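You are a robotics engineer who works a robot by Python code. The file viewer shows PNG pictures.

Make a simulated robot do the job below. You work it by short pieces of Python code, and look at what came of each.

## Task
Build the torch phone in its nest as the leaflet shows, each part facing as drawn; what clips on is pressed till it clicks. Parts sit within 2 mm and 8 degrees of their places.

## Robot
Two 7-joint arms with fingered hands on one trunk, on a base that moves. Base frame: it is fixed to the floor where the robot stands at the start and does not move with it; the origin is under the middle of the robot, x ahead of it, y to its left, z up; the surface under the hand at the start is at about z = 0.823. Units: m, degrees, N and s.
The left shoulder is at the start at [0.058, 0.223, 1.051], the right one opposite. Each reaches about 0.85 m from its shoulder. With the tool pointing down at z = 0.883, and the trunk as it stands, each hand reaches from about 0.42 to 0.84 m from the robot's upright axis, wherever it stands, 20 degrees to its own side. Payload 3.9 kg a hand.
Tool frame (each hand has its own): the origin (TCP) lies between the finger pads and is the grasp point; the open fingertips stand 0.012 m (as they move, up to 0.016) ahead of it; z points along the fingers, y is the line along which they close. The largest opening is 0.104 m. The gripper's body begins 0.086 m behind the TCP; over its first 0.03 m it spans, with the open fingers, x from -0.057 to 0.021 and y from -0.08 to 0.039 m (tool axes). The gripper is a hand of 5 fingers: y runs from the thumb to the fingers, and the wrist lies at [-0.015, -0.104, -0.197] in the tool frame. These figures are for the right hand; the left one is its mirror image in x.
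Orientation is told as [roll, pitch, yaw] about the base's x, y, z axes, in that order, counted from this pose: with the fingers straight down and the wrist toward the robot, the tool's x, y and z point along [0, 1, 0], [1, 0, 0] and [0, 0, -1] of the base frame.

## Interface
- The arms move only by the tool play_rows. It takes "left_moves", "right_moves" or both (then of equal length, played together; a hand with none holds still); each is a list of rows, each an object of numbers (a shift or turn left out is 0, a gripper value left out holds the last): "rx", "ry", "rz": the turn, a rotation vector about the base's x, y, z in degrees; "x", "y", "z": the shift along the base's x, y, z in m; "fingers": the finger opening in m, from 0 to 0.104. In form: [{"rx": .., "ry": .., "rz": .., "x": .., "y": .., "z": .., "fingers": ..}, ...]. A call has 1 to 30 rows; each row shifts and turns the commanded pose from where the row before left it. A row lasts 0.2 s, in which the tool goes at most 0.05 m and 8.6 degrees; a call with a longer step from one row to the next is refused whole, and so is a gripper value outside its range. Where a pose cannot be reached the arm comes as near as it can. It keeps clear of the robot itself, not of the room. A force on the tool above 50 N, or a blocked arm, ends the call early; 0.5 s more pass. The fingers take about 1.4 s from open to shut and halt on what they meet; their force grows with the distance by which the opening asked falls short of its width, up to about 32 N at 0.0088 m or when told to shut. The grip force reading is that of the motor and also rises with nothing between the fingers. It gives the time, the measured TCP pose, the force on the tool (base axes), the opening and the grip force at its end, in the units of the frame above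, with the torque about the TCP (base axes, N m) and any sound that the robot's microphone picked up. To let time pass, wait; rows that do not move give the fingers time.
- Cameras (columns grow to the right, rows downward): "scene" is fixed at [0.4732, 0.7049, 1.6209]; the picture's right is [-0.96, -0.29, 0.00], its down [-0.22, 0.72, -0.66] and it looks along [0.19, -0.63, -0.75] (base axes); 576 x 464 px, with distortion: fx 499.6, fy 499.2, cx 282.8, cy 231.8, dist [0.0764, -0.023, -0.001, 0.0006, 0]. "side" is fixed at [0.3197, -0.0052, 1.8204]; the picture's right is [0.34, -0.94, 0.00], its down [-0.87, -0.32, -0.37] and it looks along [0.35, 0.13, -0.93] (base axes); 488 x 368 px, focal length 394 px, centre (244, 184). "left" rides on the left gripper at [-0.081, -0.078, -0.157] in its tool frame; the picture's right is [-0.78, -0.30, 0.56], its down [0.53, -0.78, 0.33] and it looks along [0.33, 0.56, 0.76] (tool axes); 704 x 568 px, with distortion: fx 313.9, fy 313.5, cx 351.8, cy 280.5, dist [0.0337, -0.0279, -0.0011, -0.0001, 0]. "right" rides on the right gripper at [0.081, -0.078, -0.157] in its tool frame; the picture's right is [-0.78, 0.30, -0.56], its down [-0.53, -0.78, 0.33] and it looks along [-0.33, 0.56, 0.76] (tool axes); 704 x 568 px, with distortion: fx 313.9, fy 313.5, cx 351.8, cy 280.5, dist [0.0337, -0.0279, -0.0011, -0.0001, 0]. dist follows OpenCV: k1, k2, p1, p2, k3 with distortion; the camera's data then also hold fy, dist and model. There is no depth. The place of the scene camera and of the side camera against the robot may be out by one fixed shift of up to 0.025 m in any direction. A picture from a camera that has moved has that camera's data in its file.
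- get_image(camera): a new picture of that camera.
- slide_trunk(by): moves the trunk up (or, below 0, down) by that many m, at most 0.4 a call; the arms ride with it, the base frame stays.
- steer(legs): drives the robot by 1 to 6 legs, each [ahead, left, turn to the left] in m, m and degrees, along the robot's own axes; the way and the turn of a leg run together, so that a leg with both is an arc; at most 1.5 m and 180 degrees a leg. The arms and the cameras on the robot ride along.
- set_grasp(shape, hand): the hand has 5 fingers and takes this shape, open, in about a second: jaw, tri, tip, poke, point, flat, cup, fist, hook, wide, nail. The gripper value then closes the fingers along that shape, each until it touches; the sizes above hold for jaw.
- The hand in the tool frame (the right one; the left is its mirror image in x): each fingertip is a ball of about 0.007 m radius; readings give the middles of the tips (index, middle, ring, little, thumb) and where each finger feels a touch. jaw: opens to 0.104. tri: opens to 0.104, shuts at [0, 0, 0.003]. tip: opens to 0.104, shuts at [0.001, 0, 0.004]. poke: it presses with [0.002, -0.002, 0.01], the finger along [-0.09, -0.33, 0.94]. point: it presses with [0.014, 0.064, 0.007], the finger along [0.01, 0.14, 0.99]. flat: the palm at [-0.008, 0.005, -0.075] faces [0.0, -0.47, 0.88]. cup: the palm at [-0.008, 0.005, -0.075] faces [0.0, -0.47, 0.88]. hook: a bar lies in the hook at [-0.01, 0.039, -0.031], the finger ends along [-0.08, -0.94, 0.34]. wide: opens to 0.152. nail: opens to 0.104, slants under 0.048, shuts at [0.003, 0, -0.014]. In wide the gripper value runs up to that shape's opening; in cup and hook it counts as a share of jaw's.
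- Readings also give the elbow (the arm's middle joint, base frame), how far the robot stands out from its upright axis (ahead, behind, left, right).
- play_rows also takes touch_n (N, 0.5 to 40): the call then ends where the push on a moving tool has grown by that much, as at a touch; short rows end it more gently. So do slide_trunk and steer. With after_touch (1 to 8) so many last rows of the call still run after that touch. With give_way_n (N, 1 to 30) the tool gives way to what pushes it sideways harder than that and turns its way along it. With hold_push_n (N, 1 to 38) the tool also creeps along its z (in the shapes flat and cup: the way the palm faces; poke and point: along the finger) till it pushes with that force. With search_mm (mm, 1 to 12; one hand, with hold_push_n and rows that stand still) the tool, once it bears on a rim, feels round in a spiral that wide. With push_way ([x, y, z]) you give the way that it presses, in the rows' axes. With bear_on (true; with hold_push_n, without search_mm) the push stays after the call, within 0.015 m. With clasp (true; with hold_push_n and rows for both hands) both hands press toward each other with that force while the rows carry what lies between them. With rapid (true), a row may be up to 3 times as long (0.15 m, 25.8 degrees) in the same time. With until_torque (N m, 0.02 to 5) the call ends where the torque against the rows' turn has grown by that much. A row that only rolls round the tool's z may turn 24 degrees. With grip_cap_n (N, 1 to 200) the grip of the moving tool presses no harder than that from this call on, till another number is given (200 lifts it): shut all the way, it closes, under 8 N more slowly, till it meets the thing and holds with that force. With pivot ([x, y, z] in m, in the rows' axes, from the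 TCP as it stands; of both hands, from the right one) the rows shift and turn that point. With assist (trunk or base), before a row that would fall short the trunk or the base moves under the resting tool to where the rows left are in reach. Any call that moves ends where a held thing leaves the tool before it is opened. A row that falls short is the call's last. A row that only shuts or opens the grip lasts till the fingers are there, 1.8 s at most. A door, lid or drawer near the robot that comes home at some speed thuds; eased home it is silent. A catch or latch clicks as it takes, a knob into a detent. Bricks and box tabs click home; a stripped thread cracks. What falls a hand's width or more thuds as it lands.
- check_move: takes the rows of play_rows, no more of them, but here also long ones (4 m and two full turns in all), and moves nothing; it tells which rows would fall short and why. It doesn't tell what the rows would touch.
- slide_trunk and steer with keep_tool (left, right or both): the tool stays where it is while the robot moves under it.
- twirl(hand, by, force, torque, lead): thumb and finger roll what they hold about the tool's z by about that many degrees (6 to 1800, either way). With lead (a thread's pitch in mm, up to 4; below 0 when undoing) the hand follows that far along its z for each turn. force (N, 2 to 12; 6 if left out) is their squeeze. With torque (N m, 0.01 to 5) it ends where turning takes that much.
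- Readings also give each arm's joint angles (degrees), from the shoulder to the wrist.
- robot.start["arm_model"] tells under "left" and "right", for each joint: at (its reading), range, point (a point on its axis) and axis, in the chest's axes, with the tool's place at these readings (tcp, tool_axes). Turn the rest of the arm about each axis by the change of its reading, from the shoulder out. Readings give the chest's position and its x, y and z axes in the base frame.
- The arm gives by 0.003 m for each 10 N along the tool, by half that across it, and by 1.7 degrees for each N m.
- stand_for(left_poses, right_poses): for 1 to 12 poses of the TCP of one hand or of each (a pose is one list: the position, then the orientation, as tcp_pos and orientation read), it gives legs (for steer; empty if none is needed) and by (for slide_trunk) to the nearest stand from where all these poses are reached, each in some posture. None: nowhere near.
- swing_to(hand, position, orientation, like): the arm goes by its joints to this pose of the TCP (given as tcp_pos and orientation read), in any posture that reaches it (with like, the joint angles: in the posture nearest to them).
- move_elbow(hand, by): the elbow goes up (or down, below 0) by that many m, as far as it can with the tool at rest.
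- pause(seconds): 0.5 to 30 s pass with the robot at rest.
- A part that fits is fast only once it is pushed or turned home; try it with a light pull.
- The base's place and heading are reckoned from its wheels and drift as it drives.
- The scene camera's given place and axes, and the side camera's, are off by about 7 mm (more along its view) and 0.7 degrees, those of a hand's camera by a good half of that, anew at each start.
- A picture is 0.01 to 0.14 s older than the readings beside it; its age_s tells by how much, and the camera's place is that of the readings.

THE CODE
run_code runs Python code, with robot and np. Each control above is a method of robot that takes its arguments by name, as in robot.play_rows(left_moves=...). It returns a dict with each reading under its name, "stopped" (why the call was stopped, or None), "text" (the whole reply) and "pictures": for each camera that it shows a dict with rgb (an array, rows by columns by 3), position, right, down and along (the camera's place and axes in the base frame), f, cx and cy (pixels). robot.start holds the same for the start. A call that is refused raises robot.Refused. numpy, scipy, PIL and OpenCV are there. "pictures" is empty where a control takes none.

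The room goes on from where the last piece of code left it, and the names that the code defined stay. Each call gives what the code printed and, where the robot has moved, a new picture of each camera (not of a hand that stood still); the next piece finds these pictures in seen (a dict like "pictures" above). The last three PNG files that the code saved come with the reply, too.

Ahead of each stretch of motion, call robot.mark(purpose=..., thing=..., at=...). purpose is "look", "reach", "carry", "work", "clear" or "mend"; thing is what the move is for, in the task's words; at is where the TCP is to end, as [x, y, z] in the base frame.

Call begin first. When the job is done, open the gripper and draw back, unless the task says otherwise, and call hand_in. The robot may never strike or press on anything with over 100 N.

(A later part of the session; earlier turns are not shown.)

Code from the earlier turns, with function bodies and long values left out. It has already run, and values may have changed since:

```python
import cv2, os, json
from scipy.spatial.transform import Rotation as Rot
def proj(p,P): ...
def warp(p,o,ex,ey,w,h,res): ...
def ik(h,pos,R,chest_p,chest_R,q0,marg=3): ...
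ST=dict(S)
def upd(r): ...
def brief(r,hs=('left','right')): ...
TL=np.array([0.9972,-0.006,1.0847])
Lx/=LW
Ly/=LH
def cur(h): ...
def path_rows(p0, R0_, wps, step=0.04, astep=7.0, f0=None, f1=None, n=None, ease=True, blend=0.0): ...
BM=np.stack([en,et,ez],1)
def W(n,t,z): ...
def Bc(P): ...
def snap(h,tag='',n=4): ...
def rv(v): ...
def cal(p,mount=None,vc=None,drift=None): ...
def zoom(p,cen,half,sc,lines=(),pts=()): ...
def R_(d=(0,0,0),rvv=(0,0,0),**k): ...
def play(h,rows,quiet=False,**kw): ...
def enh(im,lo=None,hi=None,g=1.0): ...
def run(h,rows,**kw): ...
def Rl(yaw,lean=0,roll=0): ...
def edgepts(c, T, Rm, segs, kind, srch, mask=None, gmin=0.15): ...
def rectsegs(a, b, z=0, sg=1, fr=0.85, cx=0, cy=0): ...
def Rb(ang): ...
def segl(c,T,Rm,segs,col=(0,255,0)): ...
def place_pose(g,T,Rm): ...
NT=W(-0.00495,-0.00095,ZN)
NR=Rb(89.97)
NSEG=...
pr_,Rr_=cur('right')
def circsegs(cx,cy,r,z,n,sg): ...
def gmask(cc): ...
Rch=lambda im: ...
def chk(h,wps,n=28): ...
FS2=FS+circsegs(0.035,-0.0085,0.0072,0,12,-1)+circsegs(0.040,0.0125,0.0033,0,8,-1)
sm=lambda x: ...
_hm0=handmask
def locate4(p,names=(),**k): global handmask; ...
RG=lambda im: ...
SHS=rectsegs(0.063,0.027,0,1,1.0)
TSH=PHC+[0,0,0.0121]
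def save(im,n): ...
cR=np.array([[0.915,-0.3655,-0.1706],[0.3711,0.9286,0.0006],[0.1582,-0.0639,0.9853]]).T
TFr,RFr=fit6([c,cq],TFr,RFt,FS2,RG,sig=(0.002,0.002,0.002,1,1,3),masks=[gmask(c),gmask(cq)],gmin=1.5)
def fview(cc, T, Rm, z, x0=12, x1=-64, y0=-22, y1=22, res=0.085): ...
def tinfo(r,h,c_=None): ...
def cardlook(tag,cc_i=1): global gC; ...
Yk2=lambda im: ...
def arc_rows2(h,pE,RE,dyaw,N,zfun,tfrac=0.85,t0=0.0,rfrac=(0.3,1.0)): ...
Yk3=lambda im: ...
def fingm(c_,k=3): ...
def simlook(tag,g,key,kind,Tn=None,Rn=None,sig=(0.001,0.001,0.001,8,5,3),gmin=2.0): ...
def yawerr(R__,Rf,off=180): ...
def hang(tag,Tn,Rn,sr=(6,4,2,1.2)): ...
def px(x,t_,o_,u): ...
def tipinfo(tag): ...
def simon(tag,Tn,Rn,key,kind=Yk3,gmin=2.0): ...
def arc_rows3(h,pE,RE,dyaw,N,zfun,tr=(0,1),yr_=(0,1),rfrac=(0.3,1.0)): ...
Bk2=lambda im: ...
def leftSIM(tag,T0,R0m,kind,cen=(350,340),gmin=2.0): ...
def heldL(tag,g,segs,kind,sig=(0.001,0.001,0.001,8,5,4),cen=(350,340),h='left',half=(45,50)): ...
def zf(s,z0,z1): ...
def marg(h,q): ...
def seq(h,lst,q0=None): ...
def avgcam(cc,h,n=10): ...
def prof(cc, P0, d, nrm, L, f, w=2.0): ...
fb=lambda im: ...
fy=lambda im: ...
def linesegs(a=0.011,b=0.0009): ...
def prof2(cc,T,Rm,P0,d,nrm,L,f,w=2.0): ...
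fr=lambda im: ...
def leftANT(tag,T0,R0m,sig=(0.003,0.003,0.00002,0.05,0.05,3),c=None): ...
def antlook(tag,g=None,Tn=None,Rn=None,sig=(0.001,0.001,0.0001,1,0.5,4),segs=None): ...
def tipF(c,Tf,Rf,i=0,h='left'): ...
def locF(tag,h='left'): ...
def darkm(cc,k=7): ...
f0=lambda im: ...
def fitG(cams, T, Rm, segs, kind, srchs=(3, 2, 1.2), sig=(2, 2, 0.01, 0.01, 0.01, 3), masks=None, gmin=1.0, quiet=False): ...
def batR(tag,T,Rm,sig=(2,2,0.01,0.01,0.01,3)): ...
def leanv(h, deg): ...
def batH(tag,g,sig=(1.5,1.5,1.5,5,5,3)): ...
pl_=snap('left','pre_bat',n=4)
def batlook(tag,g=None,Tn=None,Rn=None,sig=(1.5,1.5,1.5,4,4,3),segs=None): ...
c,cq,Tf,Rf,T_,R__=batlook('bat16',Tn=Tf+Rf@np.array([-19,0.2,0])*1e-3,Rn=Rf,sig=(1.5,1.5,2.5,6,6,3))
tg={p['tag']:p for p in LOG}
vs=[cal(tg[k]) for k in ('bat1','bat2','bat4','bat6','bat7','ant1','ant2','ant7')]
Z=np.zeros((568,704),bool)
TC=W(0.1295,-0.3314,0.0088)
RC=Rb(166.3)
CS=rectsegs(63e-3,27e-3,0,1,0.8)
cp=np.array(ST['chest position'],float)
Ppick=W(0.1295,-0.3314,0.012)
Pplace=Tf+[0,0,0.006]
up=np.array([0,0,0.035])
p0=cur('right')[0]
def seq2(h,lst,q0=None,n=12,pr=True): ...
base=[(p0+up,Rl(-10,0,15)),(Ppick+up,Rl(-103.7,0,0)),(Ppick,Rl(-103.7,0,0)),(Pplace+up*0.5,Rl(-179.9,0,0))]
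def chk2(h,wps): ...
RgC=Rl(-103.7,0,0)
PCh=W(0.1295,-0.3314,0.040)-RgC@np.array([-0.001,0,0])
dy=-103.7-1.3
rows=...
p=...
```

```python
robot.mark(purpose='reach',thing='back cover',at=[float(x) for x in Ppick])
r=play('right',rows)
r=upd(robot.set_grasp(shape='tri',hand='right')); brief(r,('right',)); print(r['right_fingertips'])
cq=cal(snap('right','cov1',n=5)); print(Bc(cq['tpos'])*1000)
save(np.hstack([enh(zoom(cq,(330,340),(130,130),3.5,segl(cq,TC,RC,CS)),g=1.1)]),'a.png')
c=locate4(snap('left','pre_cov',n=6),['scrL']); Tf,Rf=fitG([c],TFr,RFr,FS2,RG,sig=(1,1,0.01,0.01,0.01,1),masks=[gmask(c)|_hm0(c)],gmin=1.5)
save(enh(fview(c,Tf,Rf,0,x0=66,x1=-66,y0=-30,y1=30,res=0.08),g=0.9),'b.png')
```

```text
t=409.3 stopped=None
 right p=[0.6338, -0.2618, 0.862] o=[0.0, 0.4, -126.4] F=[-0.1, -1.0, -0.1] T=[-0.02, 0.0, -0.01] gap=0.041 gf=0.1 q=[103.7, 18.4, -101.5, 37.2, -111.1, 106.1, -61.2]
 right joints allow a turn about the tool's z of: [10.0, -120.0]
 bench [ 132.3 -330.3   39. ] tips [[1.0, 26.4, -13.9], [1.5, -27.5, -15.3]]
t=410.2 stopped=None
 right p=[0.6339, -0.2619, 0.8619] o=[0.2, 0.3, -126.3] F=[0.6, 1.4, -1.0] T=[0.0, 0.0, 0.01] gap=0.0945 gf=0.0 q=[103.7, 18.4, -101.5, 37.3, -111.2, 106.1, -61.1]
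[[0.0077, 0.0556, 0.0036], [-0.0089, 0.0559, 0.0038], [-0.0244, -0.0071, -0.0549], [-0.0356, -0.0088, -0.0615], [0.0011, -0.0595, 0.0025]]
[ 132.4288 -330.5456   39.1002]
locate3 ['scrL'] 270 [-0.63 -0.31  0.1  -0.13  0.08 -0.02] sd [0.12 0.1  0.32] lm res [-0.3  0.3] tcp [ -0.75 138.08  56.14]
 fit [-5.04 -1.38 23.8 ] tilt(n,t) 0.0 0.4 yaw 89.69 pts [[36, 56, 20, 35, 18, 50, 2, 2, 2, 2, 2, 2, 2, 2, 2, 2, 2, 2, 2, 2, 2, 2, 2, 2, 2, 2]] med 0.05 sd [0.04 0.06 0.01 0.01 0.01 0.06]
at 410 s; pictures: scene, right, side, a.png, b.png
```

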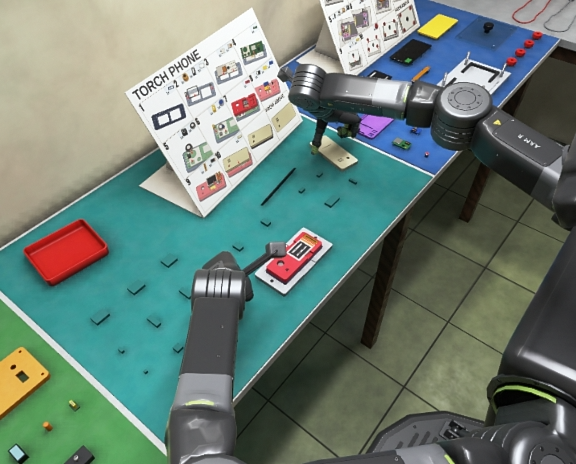

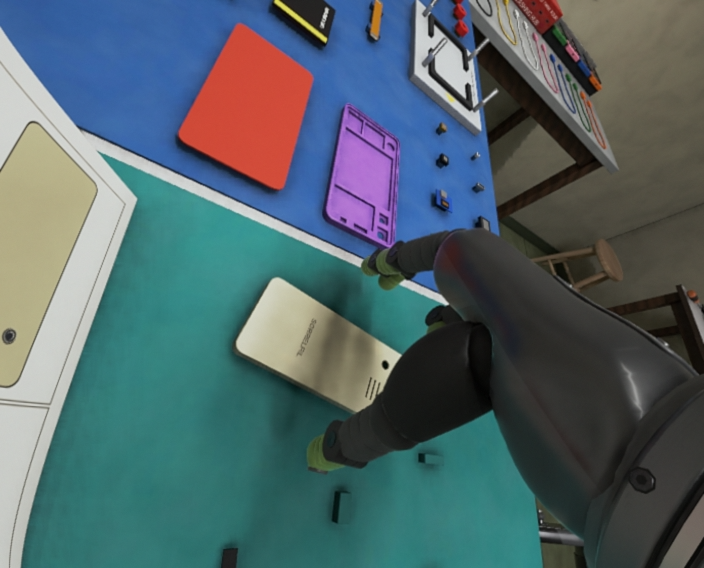

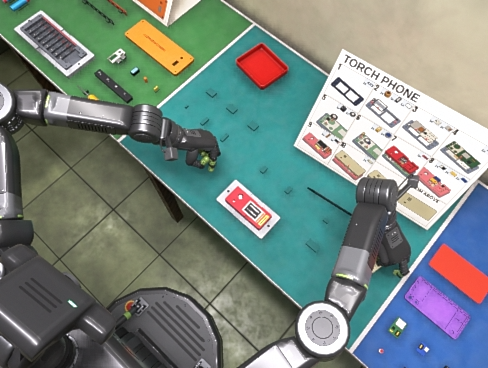

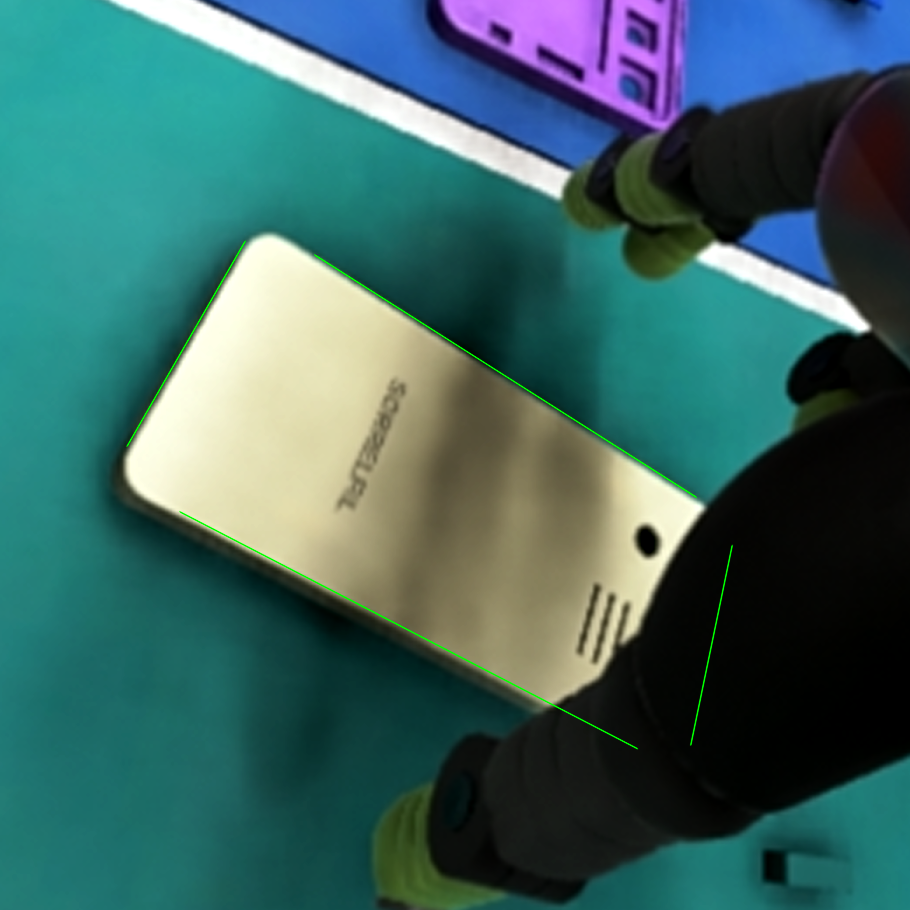

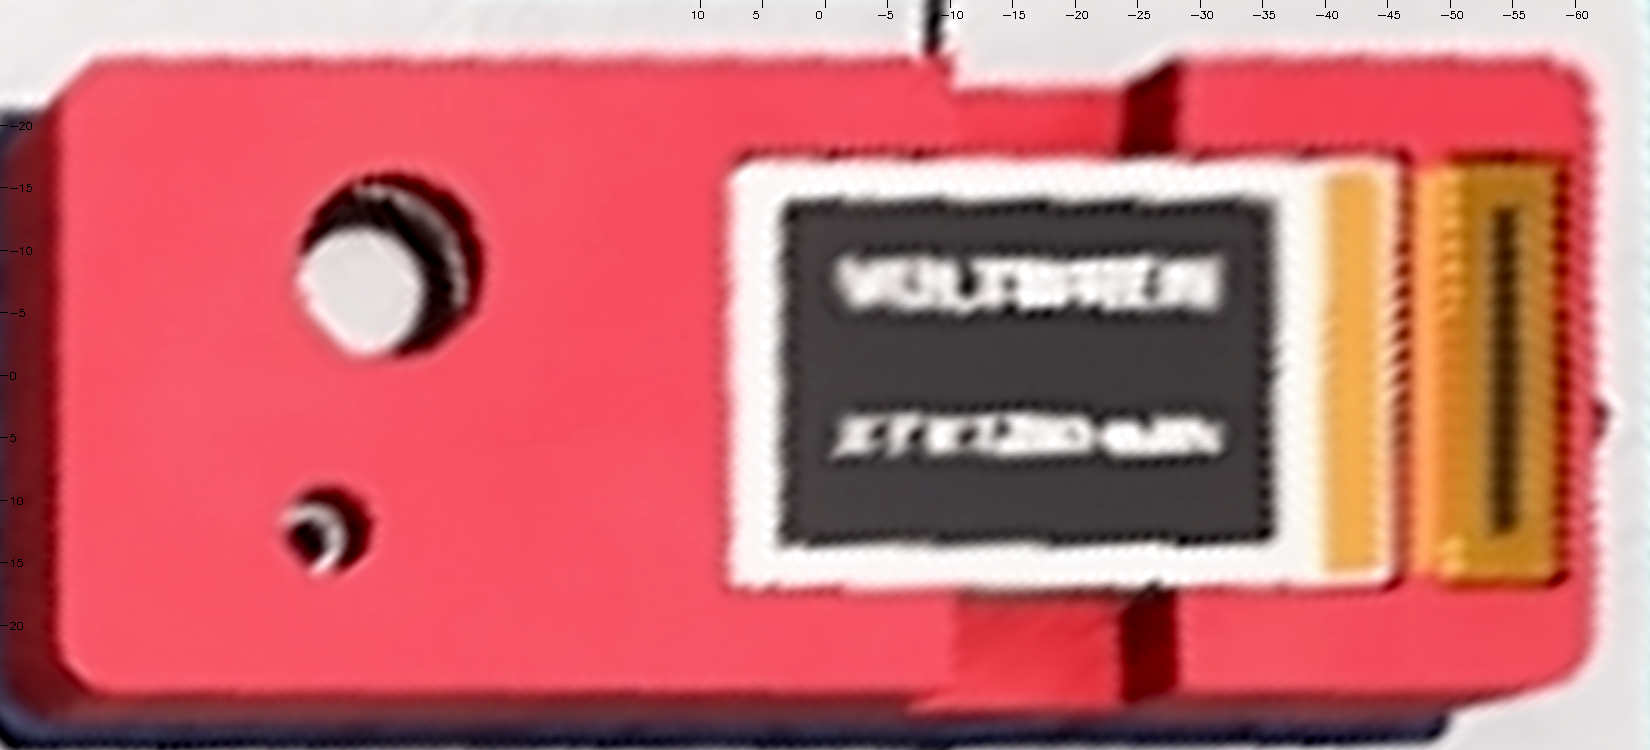

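```python
CS=rectsegs(63e-3,27e-3,0,1,0.8)
def cmask(cc): return gmask(cc)|_hm0(cc)
TC1,RC1=fitG([cq],TC,RC,CS,Rch,sig=(3,3,0.01,0.01,0.01,2),masks=[cmask(cq)],srchs=(4,2,1.2))
TC2,RC2=fitG([cq],TC,RC,CS,Rch,sig=(3,3,3,0.01,0.01,2),masks=[cmask(cq)],srchs=(4,2,1.2))
print('sides',[round(s*27+prof2(cq,TC1,RC1,(-30,s*27,0),(1,0,0),(0,1,0),30,f0,w=1.2),2) for s in (1,-1)],'end',round(-63+prof2(cq,TC1,RC1,(-63,0,0),(0,1,0),(1,0,0),30,f0,w=1.2),2))
def sideview(cc,T,Rm,y,x0=-66,x1=66,z0=3,z1=-14,res=0.08):
    im=warp(cc,T+Rm@np.array([x0,y,z0])*1e-3,Rm[:,0],-Rm[:,2],int((x1-x0)/res),int((z0-z1)/res),res*1e-3).copy()
    for z in range(0,int(z1),-2): py=int((z0-z)/res); cv2.line(im,(0,py),(25,py),(255,0,0),1); cv2.putText(im,str(z),(28,py+4),0,0.4,(255,0,0),1); cv2.line(im,(800,py),(825,py),(255,0,0),1)
    return im
ims=[enh(sideview(x,T,Rm,-27),g=0.6) for x,T,Rm in ((cq,TC1,RC1),(vs[6],TC,RC),(vs[7],TC,RC),(vs[2],TC,RC))]
save(np.vstack(ims),'a.png')
top=warp(cq,TC1+RC1@np.array([66,-30,0])*1e-3,-RC1[:,0],RC1[:,1],1650,750,0.08e-3).copy()
for x in range(-60,61,10): px=int((66-x)/0.08); cv2.line(top,(px,0),(px,15),(255,0,0),1); cv2.putText(top,str(x),(px-10,28),0,0.4,(255,0,0),1)
for y in range(-25,26,5): py=int((y+30)/0.08); cv2.line(top,(0,py),(15,py),(255,0,0),1); cv2.putText(top,str(y),(18,py+4),0,0.4,(255,0,0),1)
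save(top,'b.png')
```

```text
 fit [ 129.12 -330.6     8.8 ] tilt(n,t) -0.0 0.0 yaw 166.17 pts [[0, 77, 45, 63]] med 0.05 sd [0.05 0.04 0.01 0.01 0.01 0.09]
 fit [ 129.17 -330.52    9.03] tilt(n,t) 0.0 0.0 yaw 166.15 pts [[0, 77, 45, 63]] med 0.05 sd [0.08 0.1  0.26 0.01 0.01 0.09]
sides [27.03, -27.0] end -63.02
at 410 s; pictures: a.png, b.png
```

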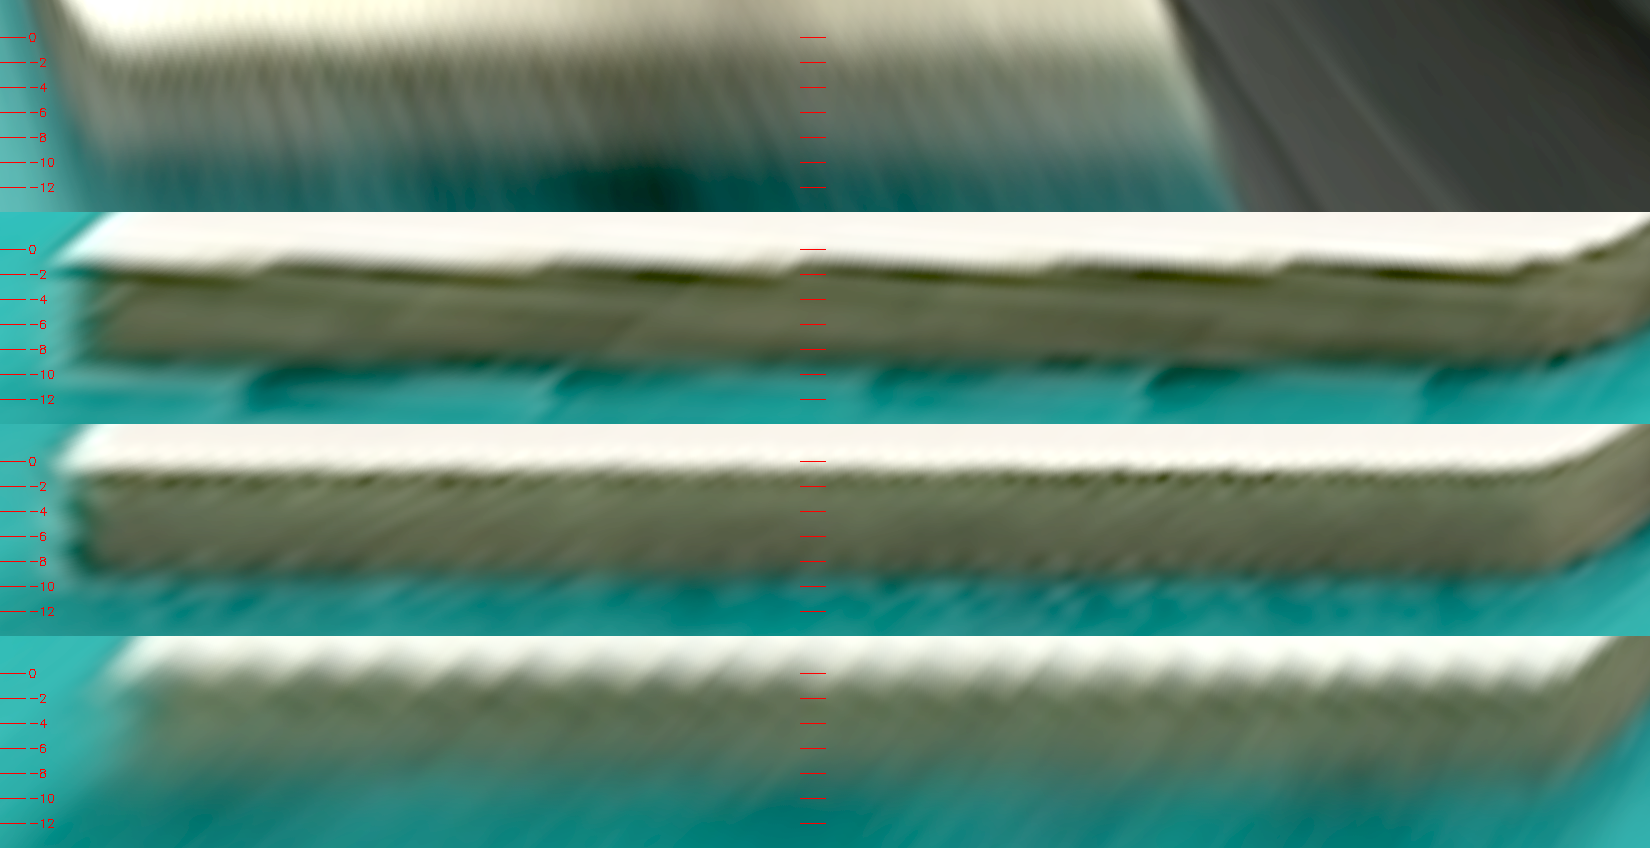

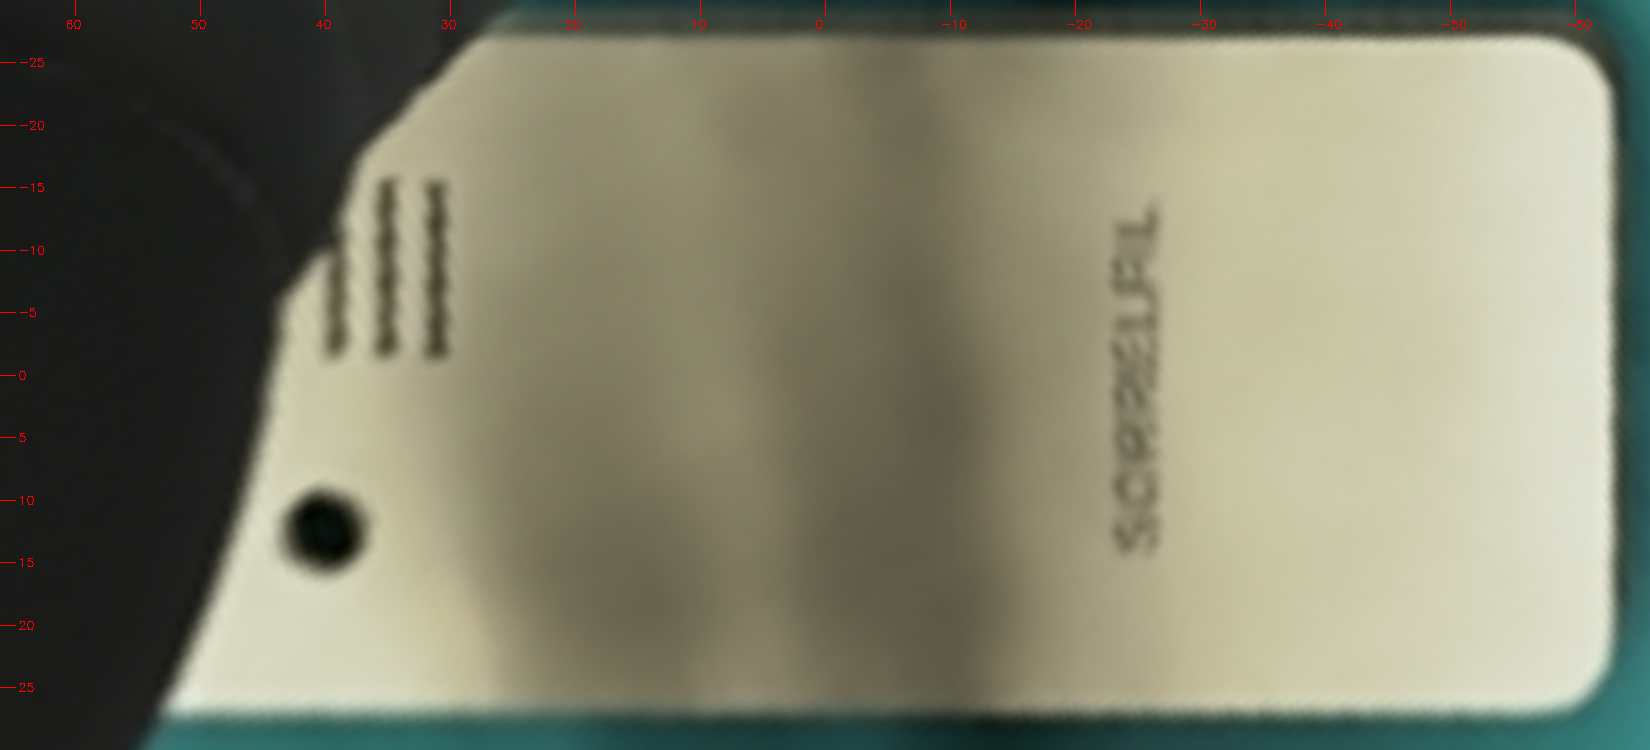

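```python
TC,RC=TC1+[0,0,0.0001],RC1
CH=circsegs(0.040,0.0125,0.0033,0,8,-1); CS2=CS+CH
yc=166.16; RgC=Rl(yc-270,0,0); PC=TC.copy(); PC[2]=W(0,0,0.0125)[2]; PC=PC-RgC@np.array([0.0003,-0.001,0])
rows=path_rows(cq['tpos'],cur('right')[1],[(PC+[0,0,0.016],RgC),(PC+[0,0,0.004],RgC)],n=5,f1=0.066)
robot.mark(purpose='reach',thing='back cover',at=[float(x) for x in PC])
r=run('right',rows); tinfo(r,'right')
def covR(tag,T,Rm,sig=(2,2,0.01,0.01,0.01,2)):
    cq=cal(snap('right',tag,n=5)); T,Rm=fitG([cq],T,Rm,CS2,Rch,sig=sig,masks=[cmask(cq)],srchs=(4,2,1.2))
    tp=np.array(ST['right_fingertips']); print('tips',[(Rm.T@(cq['tpos']+cq['tR']@t-T)*1000).round(1).tolist() for t in tp[[0,1,4]]],'tcp pic',(Bc(cq['tpos'])*1000).round(1),'in tool',(cq['tR'].T@(T-cq['tpos'])*1000).round(2))
    save(enh(zoom(cq,(330,340),(115,105),4.2,segl(cq,T,Rm,CS2)),g=0.9),'a.png'); return cq,T,Rm
cq,TC,RC=covR('cov2',TC,RC)
```

```text
t=411.7 stopped=None
 right p=[0.6298, -0.2625, 0.839] o=[-0.2, -0.2, -126.2] F=[-0.5, 0.0, -0.6] T=[0.0, 0.02, 0.03] gap=0.065 gf=0.0 q=[101.8, 19.2, -101.8, 39.0, -111.4, 105.1, -59.4]
 right joints allow a turn about the tool's z of: [10.0, -120.0]
 bench [ 128.9 -332.5   16. ] tips [[7.8, 39.7, 3.8], [0.0, -40.7, 3.1]]
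 tips bench [[127.0, -372.9, 12.3], [138.5, -293.0, 12.8]]
 fit [ 129.64 -331.21    8.9 ] tilt(n,t) 0.0 -0.0 yaw 166.14 pts [[0, 74, 49, 57, 0, 0, 0, 0, 0, 0, 0, 0]] med 0.14 sd [0.05 0.06 0.01 0.01 0.01 0.1 ]
tips [[-7.3, 41.8, 3.9], [9.5, 42.3, 3.4], [0.8, -38.6, 4.4]] tcp pic [ 128.5 -333.1   16.5] in tool [ 0.67 -2.16  7.6 ]
at 412 s; pictures: scene, right, side, a.png
```

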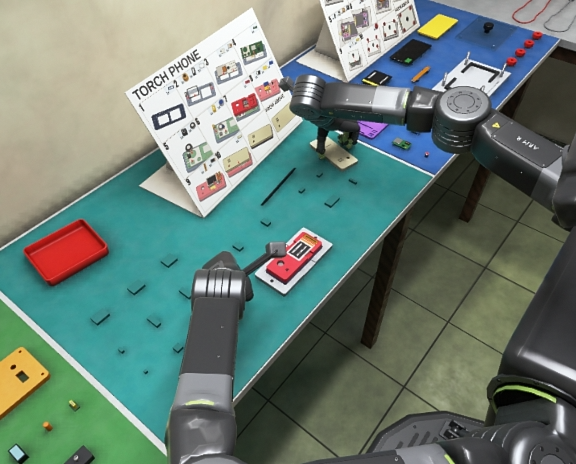

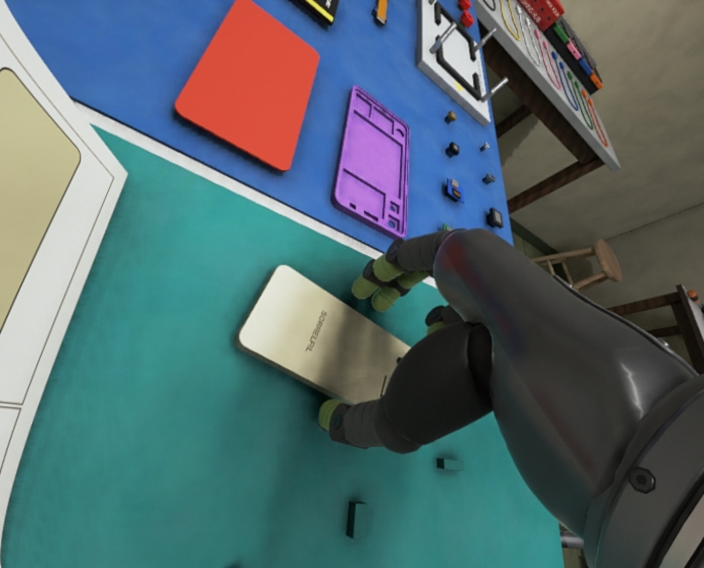

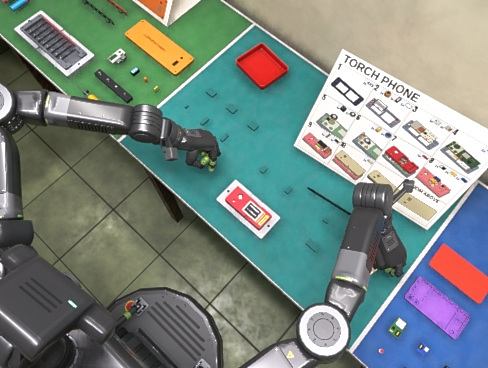

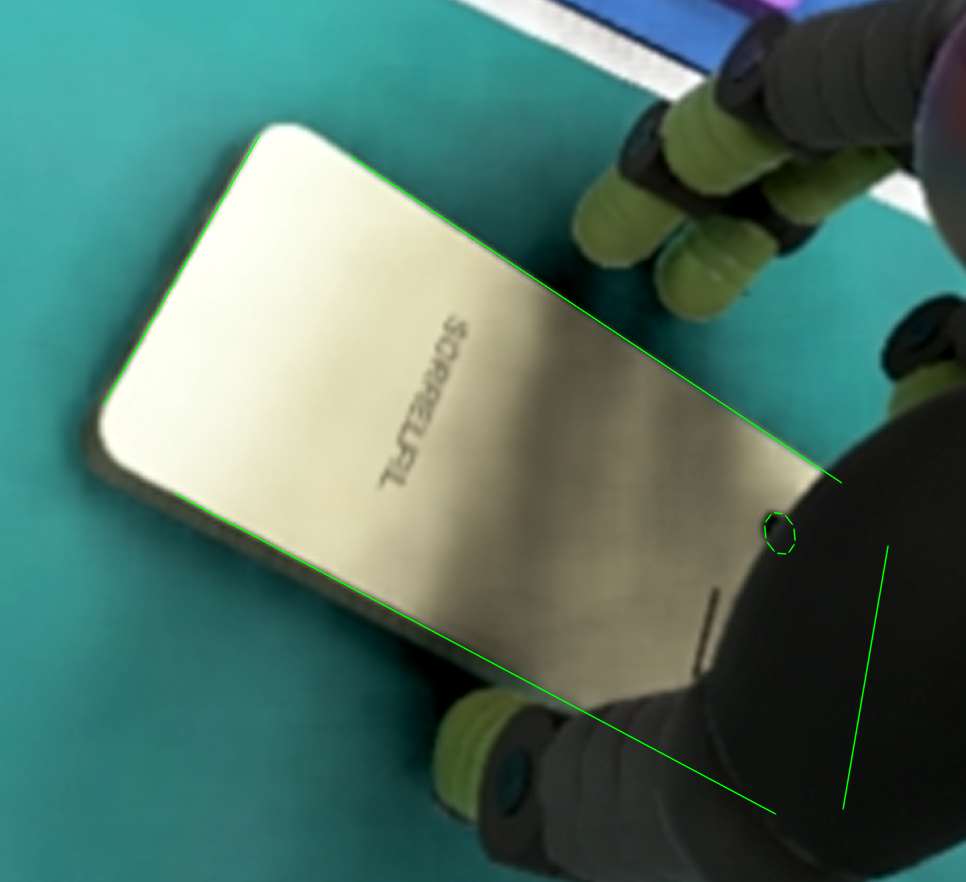

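```python
d=RC@np.array([-0.7,-0.9,0])*1e-3
r=play('right',[R_(d+[0,0,-0.002],fingers=0.060)]+[R_([0,0,-0.0007]) for _ in range(8)],touch_n=3); tinfo(r,'right')
cq,TC,RC=covR('cov3',TC,RC)
```

```text
t=414.2 stopped=stopped in row 9 (right hand): the force on the tool changed by as much as was asked; the commanded pose now lies on the row's line, as far along as the tool got
 right p=[0.6309, -0.2623, 0.8346] o=[-0.2, -0.2, -126.2] F=[-0.6, -0.9, 1.8] T=[-0.03, 0.0, -0.01] gap=0.06 gf=0.0 q=[101.3, 18.9, -101.9, 38.2, -111.5, 104.5, -59.5]
 right_touch: [-, [-0.0121, 0.0371, 0.012], -, -, -] | right joints allow a turn about the tool's z of: [10.0, -120.0] | stopped in row 9 (right hand): the force on the tool changed by as much as was asked; the commanded pose now lies on the row's line, as far along as the tool got
 bench [ 129.8 -331.9   11.6] tips [[8.4, 36.9, 4.5], [-1.0, -38.3, 3.3]]
 finger 1 tool [-12.1  37.1  12. ] rel tip [-4.   0.6  7.7] bench [ 109.2 -365.1   -0.2]
 tips bench [[129.2, -369.7, 7.2], [137.9, -294.5, 8.2]]
 fit [ 129.43 -331.31    8.9 ] tilt(n,t) 0.0 -0.0 yaw 166.35 pts [[0, 65, 49, 49, 0, 0, 0, 0, 0, 0, 0, 0]] med 0.06 sd [0.05 0.05 0.01 0.01 0.01 0.1 ]
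tips [[-8.7, 38.4, -0.9], [7.8, 38.0, -0.6], [0.7, -36.8, 0.0]] tcp pic [ 129.4 -332.8   12.4] in tool [-0.34 -1.47  3.51]
at 414 s; pictures: scene, right, side, a.png
```

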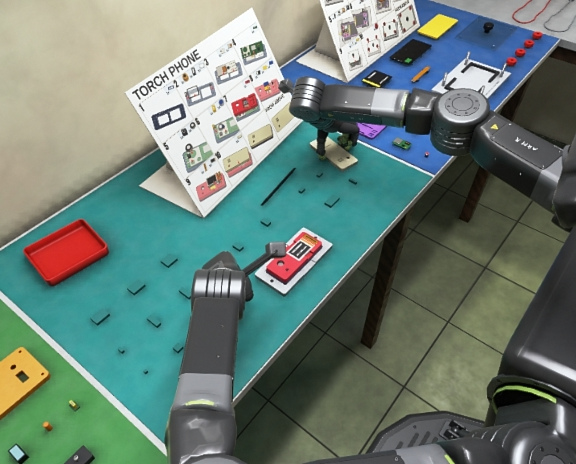

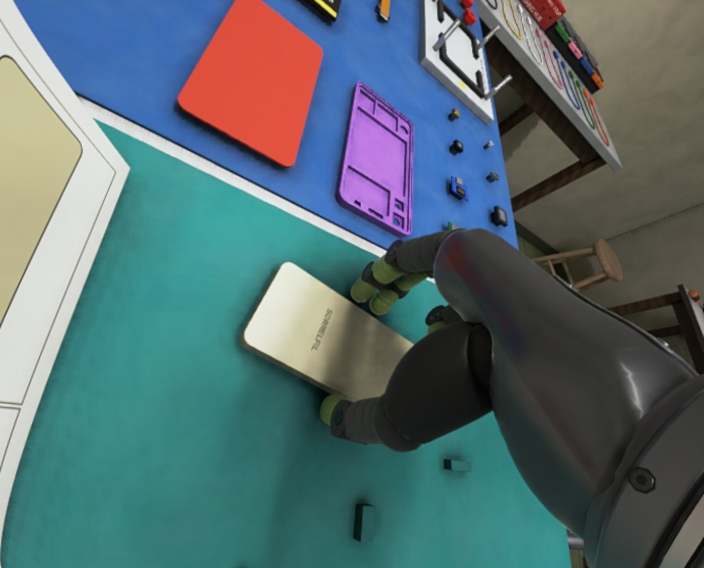

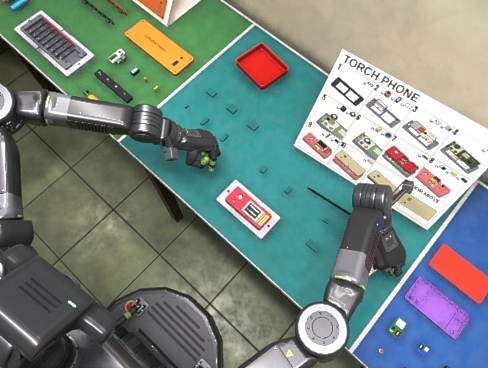

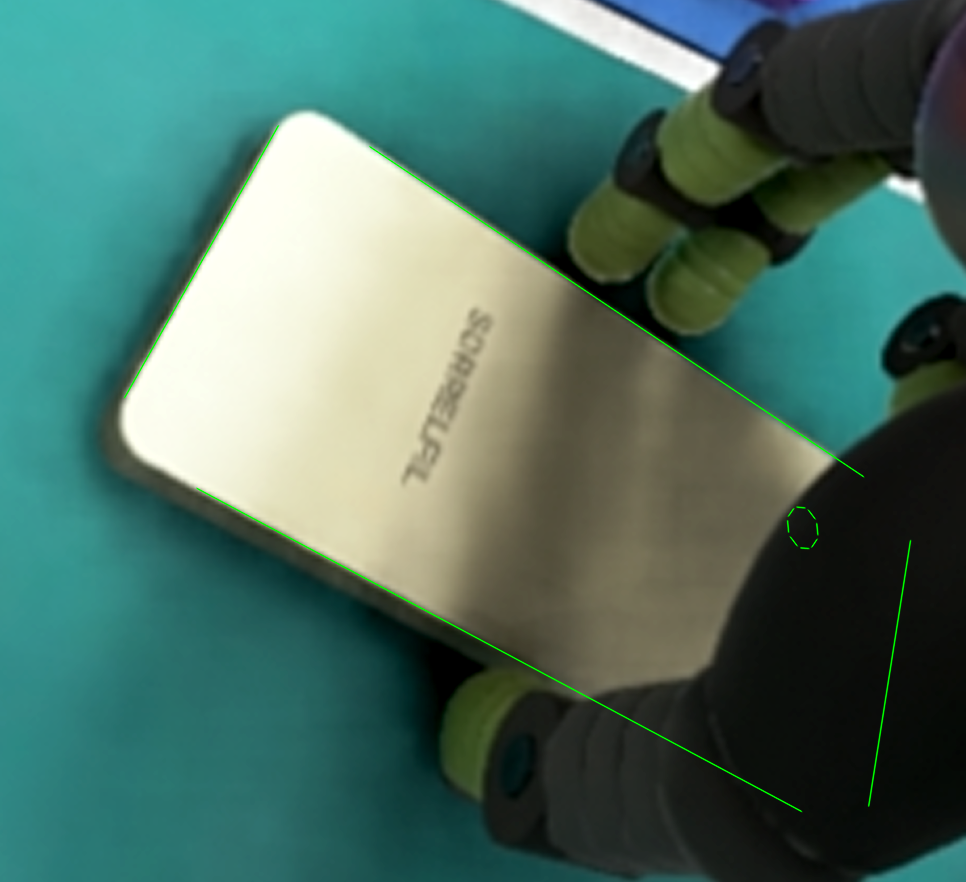

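```python
r=play('right',[R_(),R_(fingers=0.0),R_(),R_()],grip_cap_n=6,hold_push_n=3,push_way=[0,0,-1]); tinfo(r,'right')
cq,TC,RC=covR('cov4',TC,RC)
gC0=(cq['tR'].T@(TC-cq['tpos']),cq['tR'].T@RC)
if 0.046<r['right_finger_gap']<0.056:
    robot.mark(purpose='carry',thing='back cover',at=[float(x) for x in Tf+[0,0,0.005]])
    r=play('right',[R_([0,0,0.002]),R_([0,0,0.003]),R_([0,0,0.002]),R_(),R_()]); tinfo(r,'right')
    cq=cal(snap('right','tmp',n=1)); cq,TC2,RC2=covR('cov5',cq['tpos']+cq['tR']@gC0[0],cq['tR']@gC0[1],sig=(1.5,1.5,1.5,4,4,3))
```

```text
t=415.7 stopped=None
 right p=[0.6309, -0.2616, 0.8345] o=[0.0, -0.2, -126.1] F=[-0.5, 0.8, 2.2] T=[-0.02, 0.01, 0.02] gap=0.0499 gf=5.6 q=[101.3, 18.9, -101.9, 38.5, -111.4, 104.5, -59.3]
 right_touch: [[0.0101, 0.0277, 0.0065], [-0.0087, 0.0263, 0.0038], -, -, [0.0, -0.0286, 0.0035]] | right joints allow a turn about the tool's z of: [10.0, -120.0]
 bench [ 129.5 -331.2   11.5] tips [[9.2, 31.5, 3.5], [0.2, -34.0, 2.5]]
 finger 0 tool [10.1 27.7  6.5] rel tip [ 0.9 -3.8  3. ] bench [ 132.8 -360.6    5.1]
 finger 1 tool [-8.7 26.3  3.8] rel tip [-1.  -4.5 -0.1] bench [ 114.9 -354.8    7.8]
 finger 4 tool [  0.  -28.6   3.5] rel tip [-0.2  5.4  1. ] bench [ 136.2 -303.5    7.9]
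 tips bench [[131.1, -364.0, 8.1], [137.7, -298.3, 8.9]]
 fit [ 129.55 -330.07    8.9 ] tilt(n,t) 0.0 -0.0 yaw 166.43 pts [[0, 43, 49, 44, 0, 0, 0, 0, 0, 0, 0, 0]] med 0.06 sd [0.05 0.07 0.01 0.01 0.01 0.11]
tips [[-9.2, 32.6, -0.4], [7.7, 31.9, -0.8], [-0.3, -32.9, 0.5]] tcp pic [ 129.3 -331.2   12. ] in tool [-0.04 -1.13  3.06]
t=417.0 stopped=None
 right p=[0.6304, -0.2648, 0.8403] o=[-0.2, -0.1, -126.2] F=[0.3, -0.2, -0.1] T=[-0.01, 0.01, -0.01] gap=0.0493 gf=6.2 q=[101.9, 18.9, -101.9, 38.1, -111.4, 104.9, -59.9]
 right_touch: [[0.0099, 0.0258, 0.0037], [-0.0078, 0.0252, 0.0038], -, -, [0.0001, -0.029, 0.003]] | right joints allow a turn about the tool's z of: [10.0, -120.0]
 bench [ 130.3 -334.4   17.3] tips [[9.2, 31.5, 3.5], [0.2, -34.0, 2.5]]
 finger 0 tool [ 9.9 25.8  3.7] rel tip [ 0.7 -5.7  0.2] bench [ 133.8 -361.8   13.6]
 finger 1 tool [-7.8 25.2  3.8] rel tip [-0.1 -5.6 -0.1] bench [ 116.7 -357.    13.6]
 finger 4 tool [  0.1 -29.    3. ] rel tip [-0.1  5.   0.5] bench [ 137.2 -306.2   14.2]
 tips bench [[131.7, -367.2, 13.8], [138.5, -301.4, 14.7]]
 fit [ 130.19 -333.05   14.49] tilt(n,t) 0.3 0.8 yaw 166.99 pts [[0, 43, 49, 44, 0, 0, 0, 0, 0, 0, 0, 0]] med 0.05 sd [0.31 0.5  1.28 0.94 0.39 0.21]
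tips [[-8.9, 32.8, -0.1], [8.0, 31.9, -0.7], [-0.7, -32.8, 0.5]] tcp pic [ 130.1 -334.2   17.7] in tool [-0.14 -1.15  3.17]
at 417 s; pictures: scene, right, side, a.png
```

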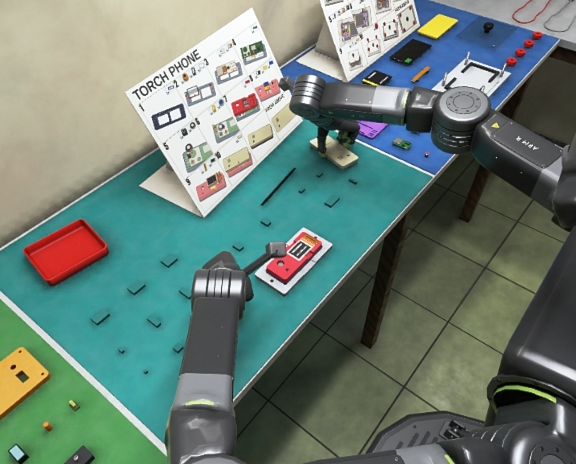

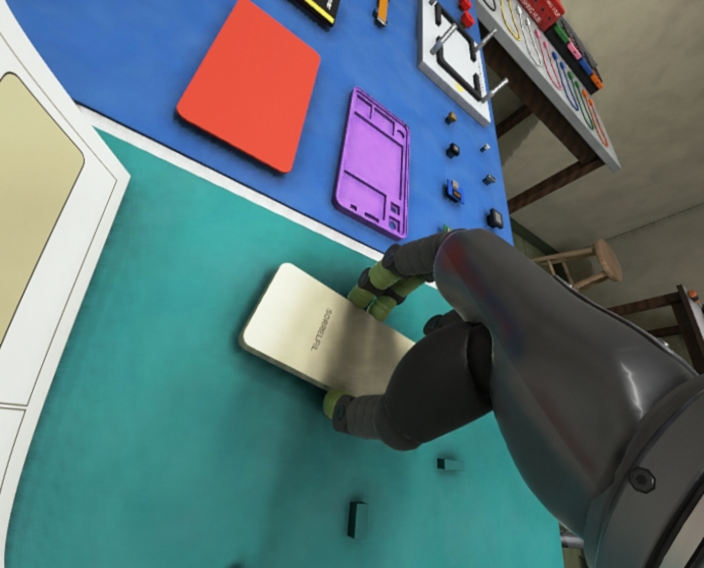

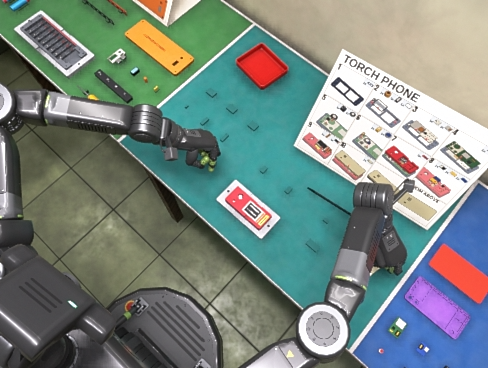

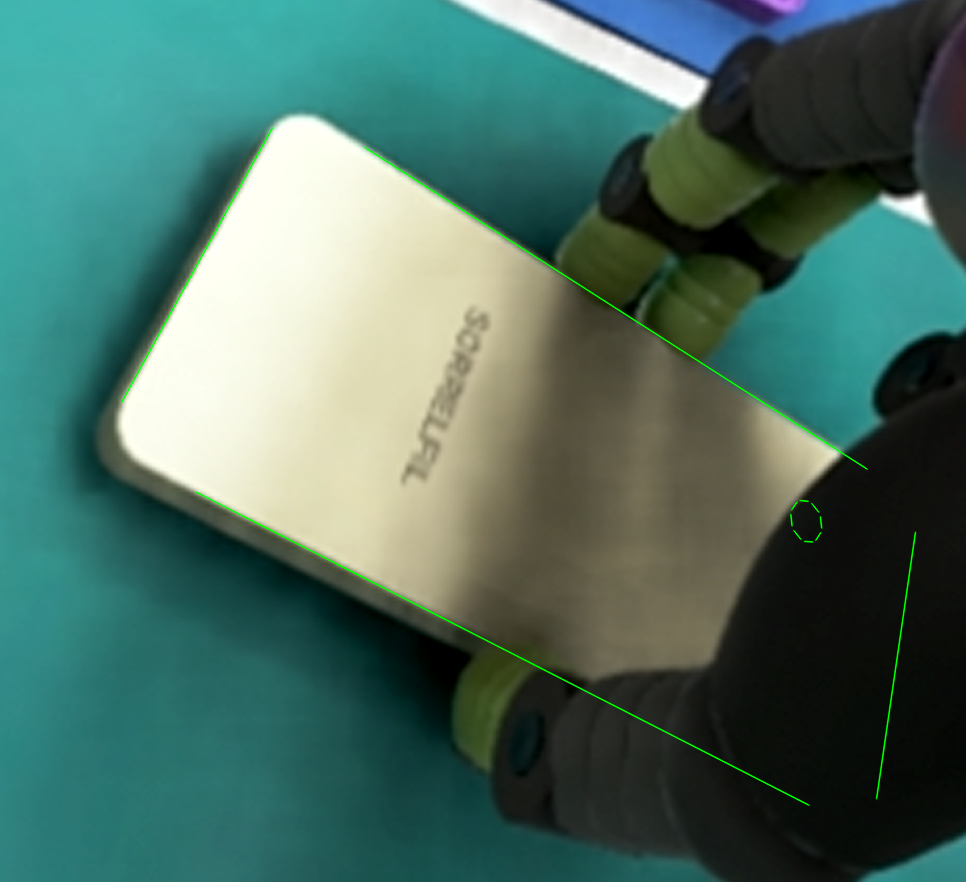

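```python
gC=(cq['tR'].T@(TC2-cq['tpos']),cq['tR'].T@RC2)
Rflat=Rb(np.degrees(np.arctan2(*(BM.T@Rf)[[1,0],0])))
Tt=Tf+[0,0,0.0155]; pE,RE=place_pose(gC,Tt,Rflat); dy=Rot.from_matrix(RE@cur('right')[1].T).as_rotvec(degrees=True); print(Bc(pE)*1000,dy)
rows=arc_rows3('right',pE,RE,dy[2],19,lambda s,z0,z1:z0+(z1+0.003-z0)*(0.45*sm(np.clip(s/0.18,0,1))+0.55*sm(np.clip((s-0.2)/0.3,0,1)))-0.003*sm(np.clip((s-0.8)/0.2,0,1)),tr=(0.04,1),yr_=(0.04,1))
p,R=cur('right')
for x in rows:
    p=p+[x['x'],x['y'],x['z']]; print((Bc(p)*1000).round(0),end=' ')
r=run('right',rows)
if r is not None:
    tinfo(r,'right')
    pl_=snap('left','cov6',n=5); pr_=snap('right','cov6r',n=5); c=cal(pl_); cq=cal(pr_)
    Tn=cq['tpos']+cq['tR']@gC[0]; Rn=cq['tR']@gC[1]
    save(np.hstack([enh(zoom(x,proj(x,Tn),(hw,hw),440/hw,segl(x,Tn,Rn,CS2)+segl(x,Tf,Rf,FS2[:6],(0,255,255))+segl(x,NT,NR,NSEG,(255,0,255))),g=0.8)[:880,:880] for x,hw in ((c,110),(cq,150))]),'a.png')
```

```text
[-6.1776 -1.4561 42.4733] [ -0.9646  -0.0821 -77.323 ]
max step 4.6 0.027
[ 130. -334.   18.] [ 128. -328.   22.] [ 122. -315.   27.] [ 116. -299.   30.] [ 108. -280.   31.] [ 100. -259.   34.] [  90. -237.   38.] [  81. -213.   42.] [  71. -189.   45.] [  61. -164.   45.] [  50. -140.   45.] [  41. -115.   45.] [ 31. -92.  45.] [ 22. -70.  45.] [ 14. -50.  45.] [  6. -32.  45.] [ -0. -16.  43.] [-4. -6. 43.] [-6. -1. 42.] t=421.3 stopped=None
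 right p=[0.6322, 0.0974, 0.8668] o=[0.9, -0.2, 156.5] F=[0.5, -0.4, -0.9] T=[-0.03, 0.0, 0.01] gap=0.0488 gf=6.6 q=[111.0, -10.6, -129.4, 32.2, -26.3, 110.0, 38.5]
 right_touch: [[0.0093, 0.0253, 0.0043], [-0.0077, 0.0262, 0.0036], -, -, [-0.0012, -0.0287, 0.0034]] | right joints allow a turn about the tool's z of: [120.0, -40.0]
 bench [-6.7  0.9 43.8] tips [[8.9, 30.1, 3.5], [-0.8, -33.9, 2.8]]
 finger 0 tool [ 9.3 25.3  4.3] rel tip [ 0.4 -4.8  0.8] bench [-32.1  -8.   39.7]
 finger 1 tool [-7.7 26.2  3.6] rel tip [ 0.  -4.6 -0.3] bench [-32.7   9.   40.2]
 finger 4 tool [ -1.2 -28.7   3.4] rel tip [-0.4  5.2  0.6] bench [22.   1.6 40.3]
 tips bench [[-36.9, -7.5, 40.5], [27.2, 1.1, 40.9]]
Traceback (most recent call last):
  File "code320", line 13, in <module>
    save(np.hstack([enh(zoom(x,proj(x,Tn),(hw,hw),440/hw,segl(x,Tn,Rn,CS2)+segl(x,Tf,Rf,FS2[:6],(0,255,255))+segl(x,NT,NR,NSEG,(255,0,255))),g=0.8)[:880,:880] for x,hw in ((c,110),(cq,150))]),'a.png')
         ~~~~~~~~~^^^^^^^^^^^^^^^^^^^^^^^^^^^^^^^^^^^^^^^^^^^^^^^^^^^^^^^^^^^^^^^^^^^^^^^^^^^^^^^^^^^^^^^^^^^^^^^^^^^^^^^^^^^^^^^^^^^^^^^^^^^^^^^^^^^^^^^^^^^^^^^^^^^^^^^^^^^^^^^^^^^^^^^^^^^^^
ValueError: all the input array dimensions except for the concatenation axis must match exactly, but along dimension 0, the array at index 0 has size 880 and the array at index 1 has size 879
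at 421 s; pictures: scene, right, side
```

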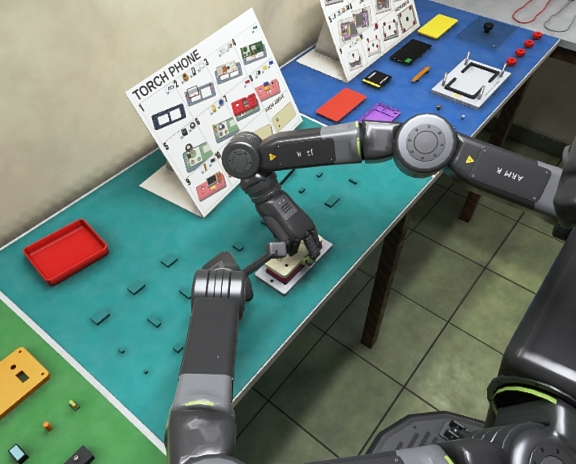

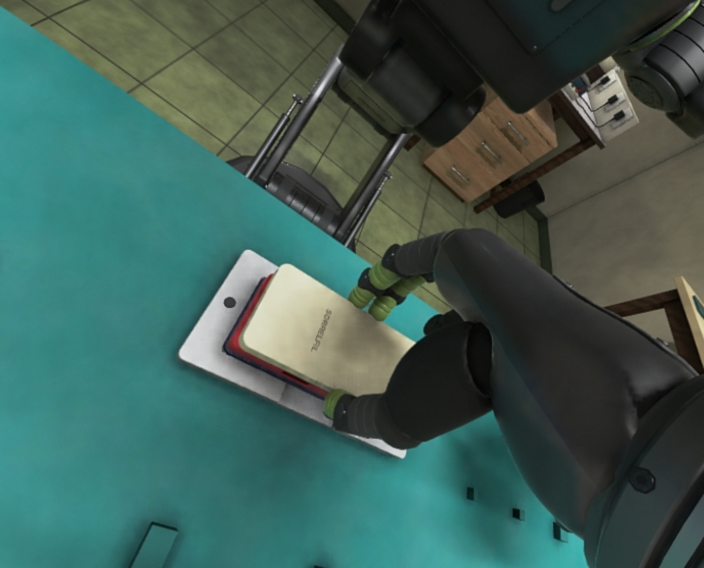

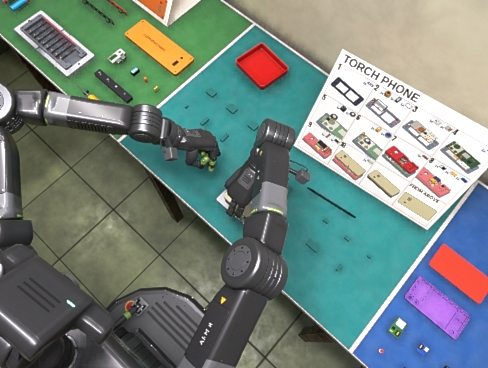

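```python
def pair(L,n='a.png',g=0.8):
    ims=[enh(zoom(x,cen,(hw,hw),441/hw,ls),g=g)[:878,:878] for x,cen,hw,ls in L]; save(np.hstack(ims),n)
c=locate4(pl_,['scrL']); cq=locate4(pr_,['scrR'])
Tn=cq['tpos']+cq['tR']@gC[0]; Rn=cq['tR']@gC[1]
T_,R__=fitG([c,cq],Tn,Rn,CS2,lambda im: im[...,1]+im[...,0],sig=(2,2,2,3,3,3),masks=[cmask(c),cmask(cq)],srchs=(4,2,1.2),gmin=2)
print('prior',(Rf.T@(Tn-Tf)*1000).round(2),'fit',(Rf.T@(T_-Tf)*1000).round(2),'yawerr',round(yawerr(R__,Rf,0),2))
pair([(x,proj(x,Tn),hw,segl(x,T_,R__,CS2)+segl(x,Tf,Rf,FS2[:6],(0,255,255))+segl(x,NT,NR,NSEG,(255,0,255))) for x,hw in ((c,110),(cq,150))])
save(c['rgb'],'b.png'); print(SHS, Bc(TSH)*1000)
```

```text
locate3 ['scrL'] 131 [-0.55 -0.59  0.1   0.1  -0.02 -0.1 ] sd [0.14 0.14 0.37] lm res [-0.2  0.2] tcp [ -0.49 138.36  55.83]
locate3 ['scrR'] 159 [ 0.87 -0.03 -0.09  0.06 -0.02  0.04] sd [0.08 0.07 0.26] lm res [-0.6  0. ] tcp [-6.3   1.17 43.58]
 fit [-4.79  1.45 40.85] tilt(n,t) 0.4 0.1 yaw 89.95 pts [[41, 45, 6, 41, 2, 2, 2, 2, 2, 2, 2, 2], [0, 44, 49, 45, 0, 0, 0, 0, 0, 0, 0, 0]] med 0.10 sd [0.04 0.05 0.09 0.14 0.19 0.07]
prior [ 2.62  0.25 16.6 ] fit [ 2.83 -0.12 17.06] yawerr 0.27
[(array([ 0.063, -0.027,  0.   ]), array([0.063, 0.027, 0.   ]), -1), (array([0.063, 0.027, 0.   ]), array([-0.063,  0.027,  0.   ]), -1), (array([-0.063,  0.027,  0.   ]), array([-0.063, -0.027,  0.   ]), -1), (array([-0.063, -0.027,  0.   ]), array([ 0.063, -0.027,  0.   ]), -1)] [-4.8 -0.8 12.1]
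at 421 s; pictures: a.png, b.png
```

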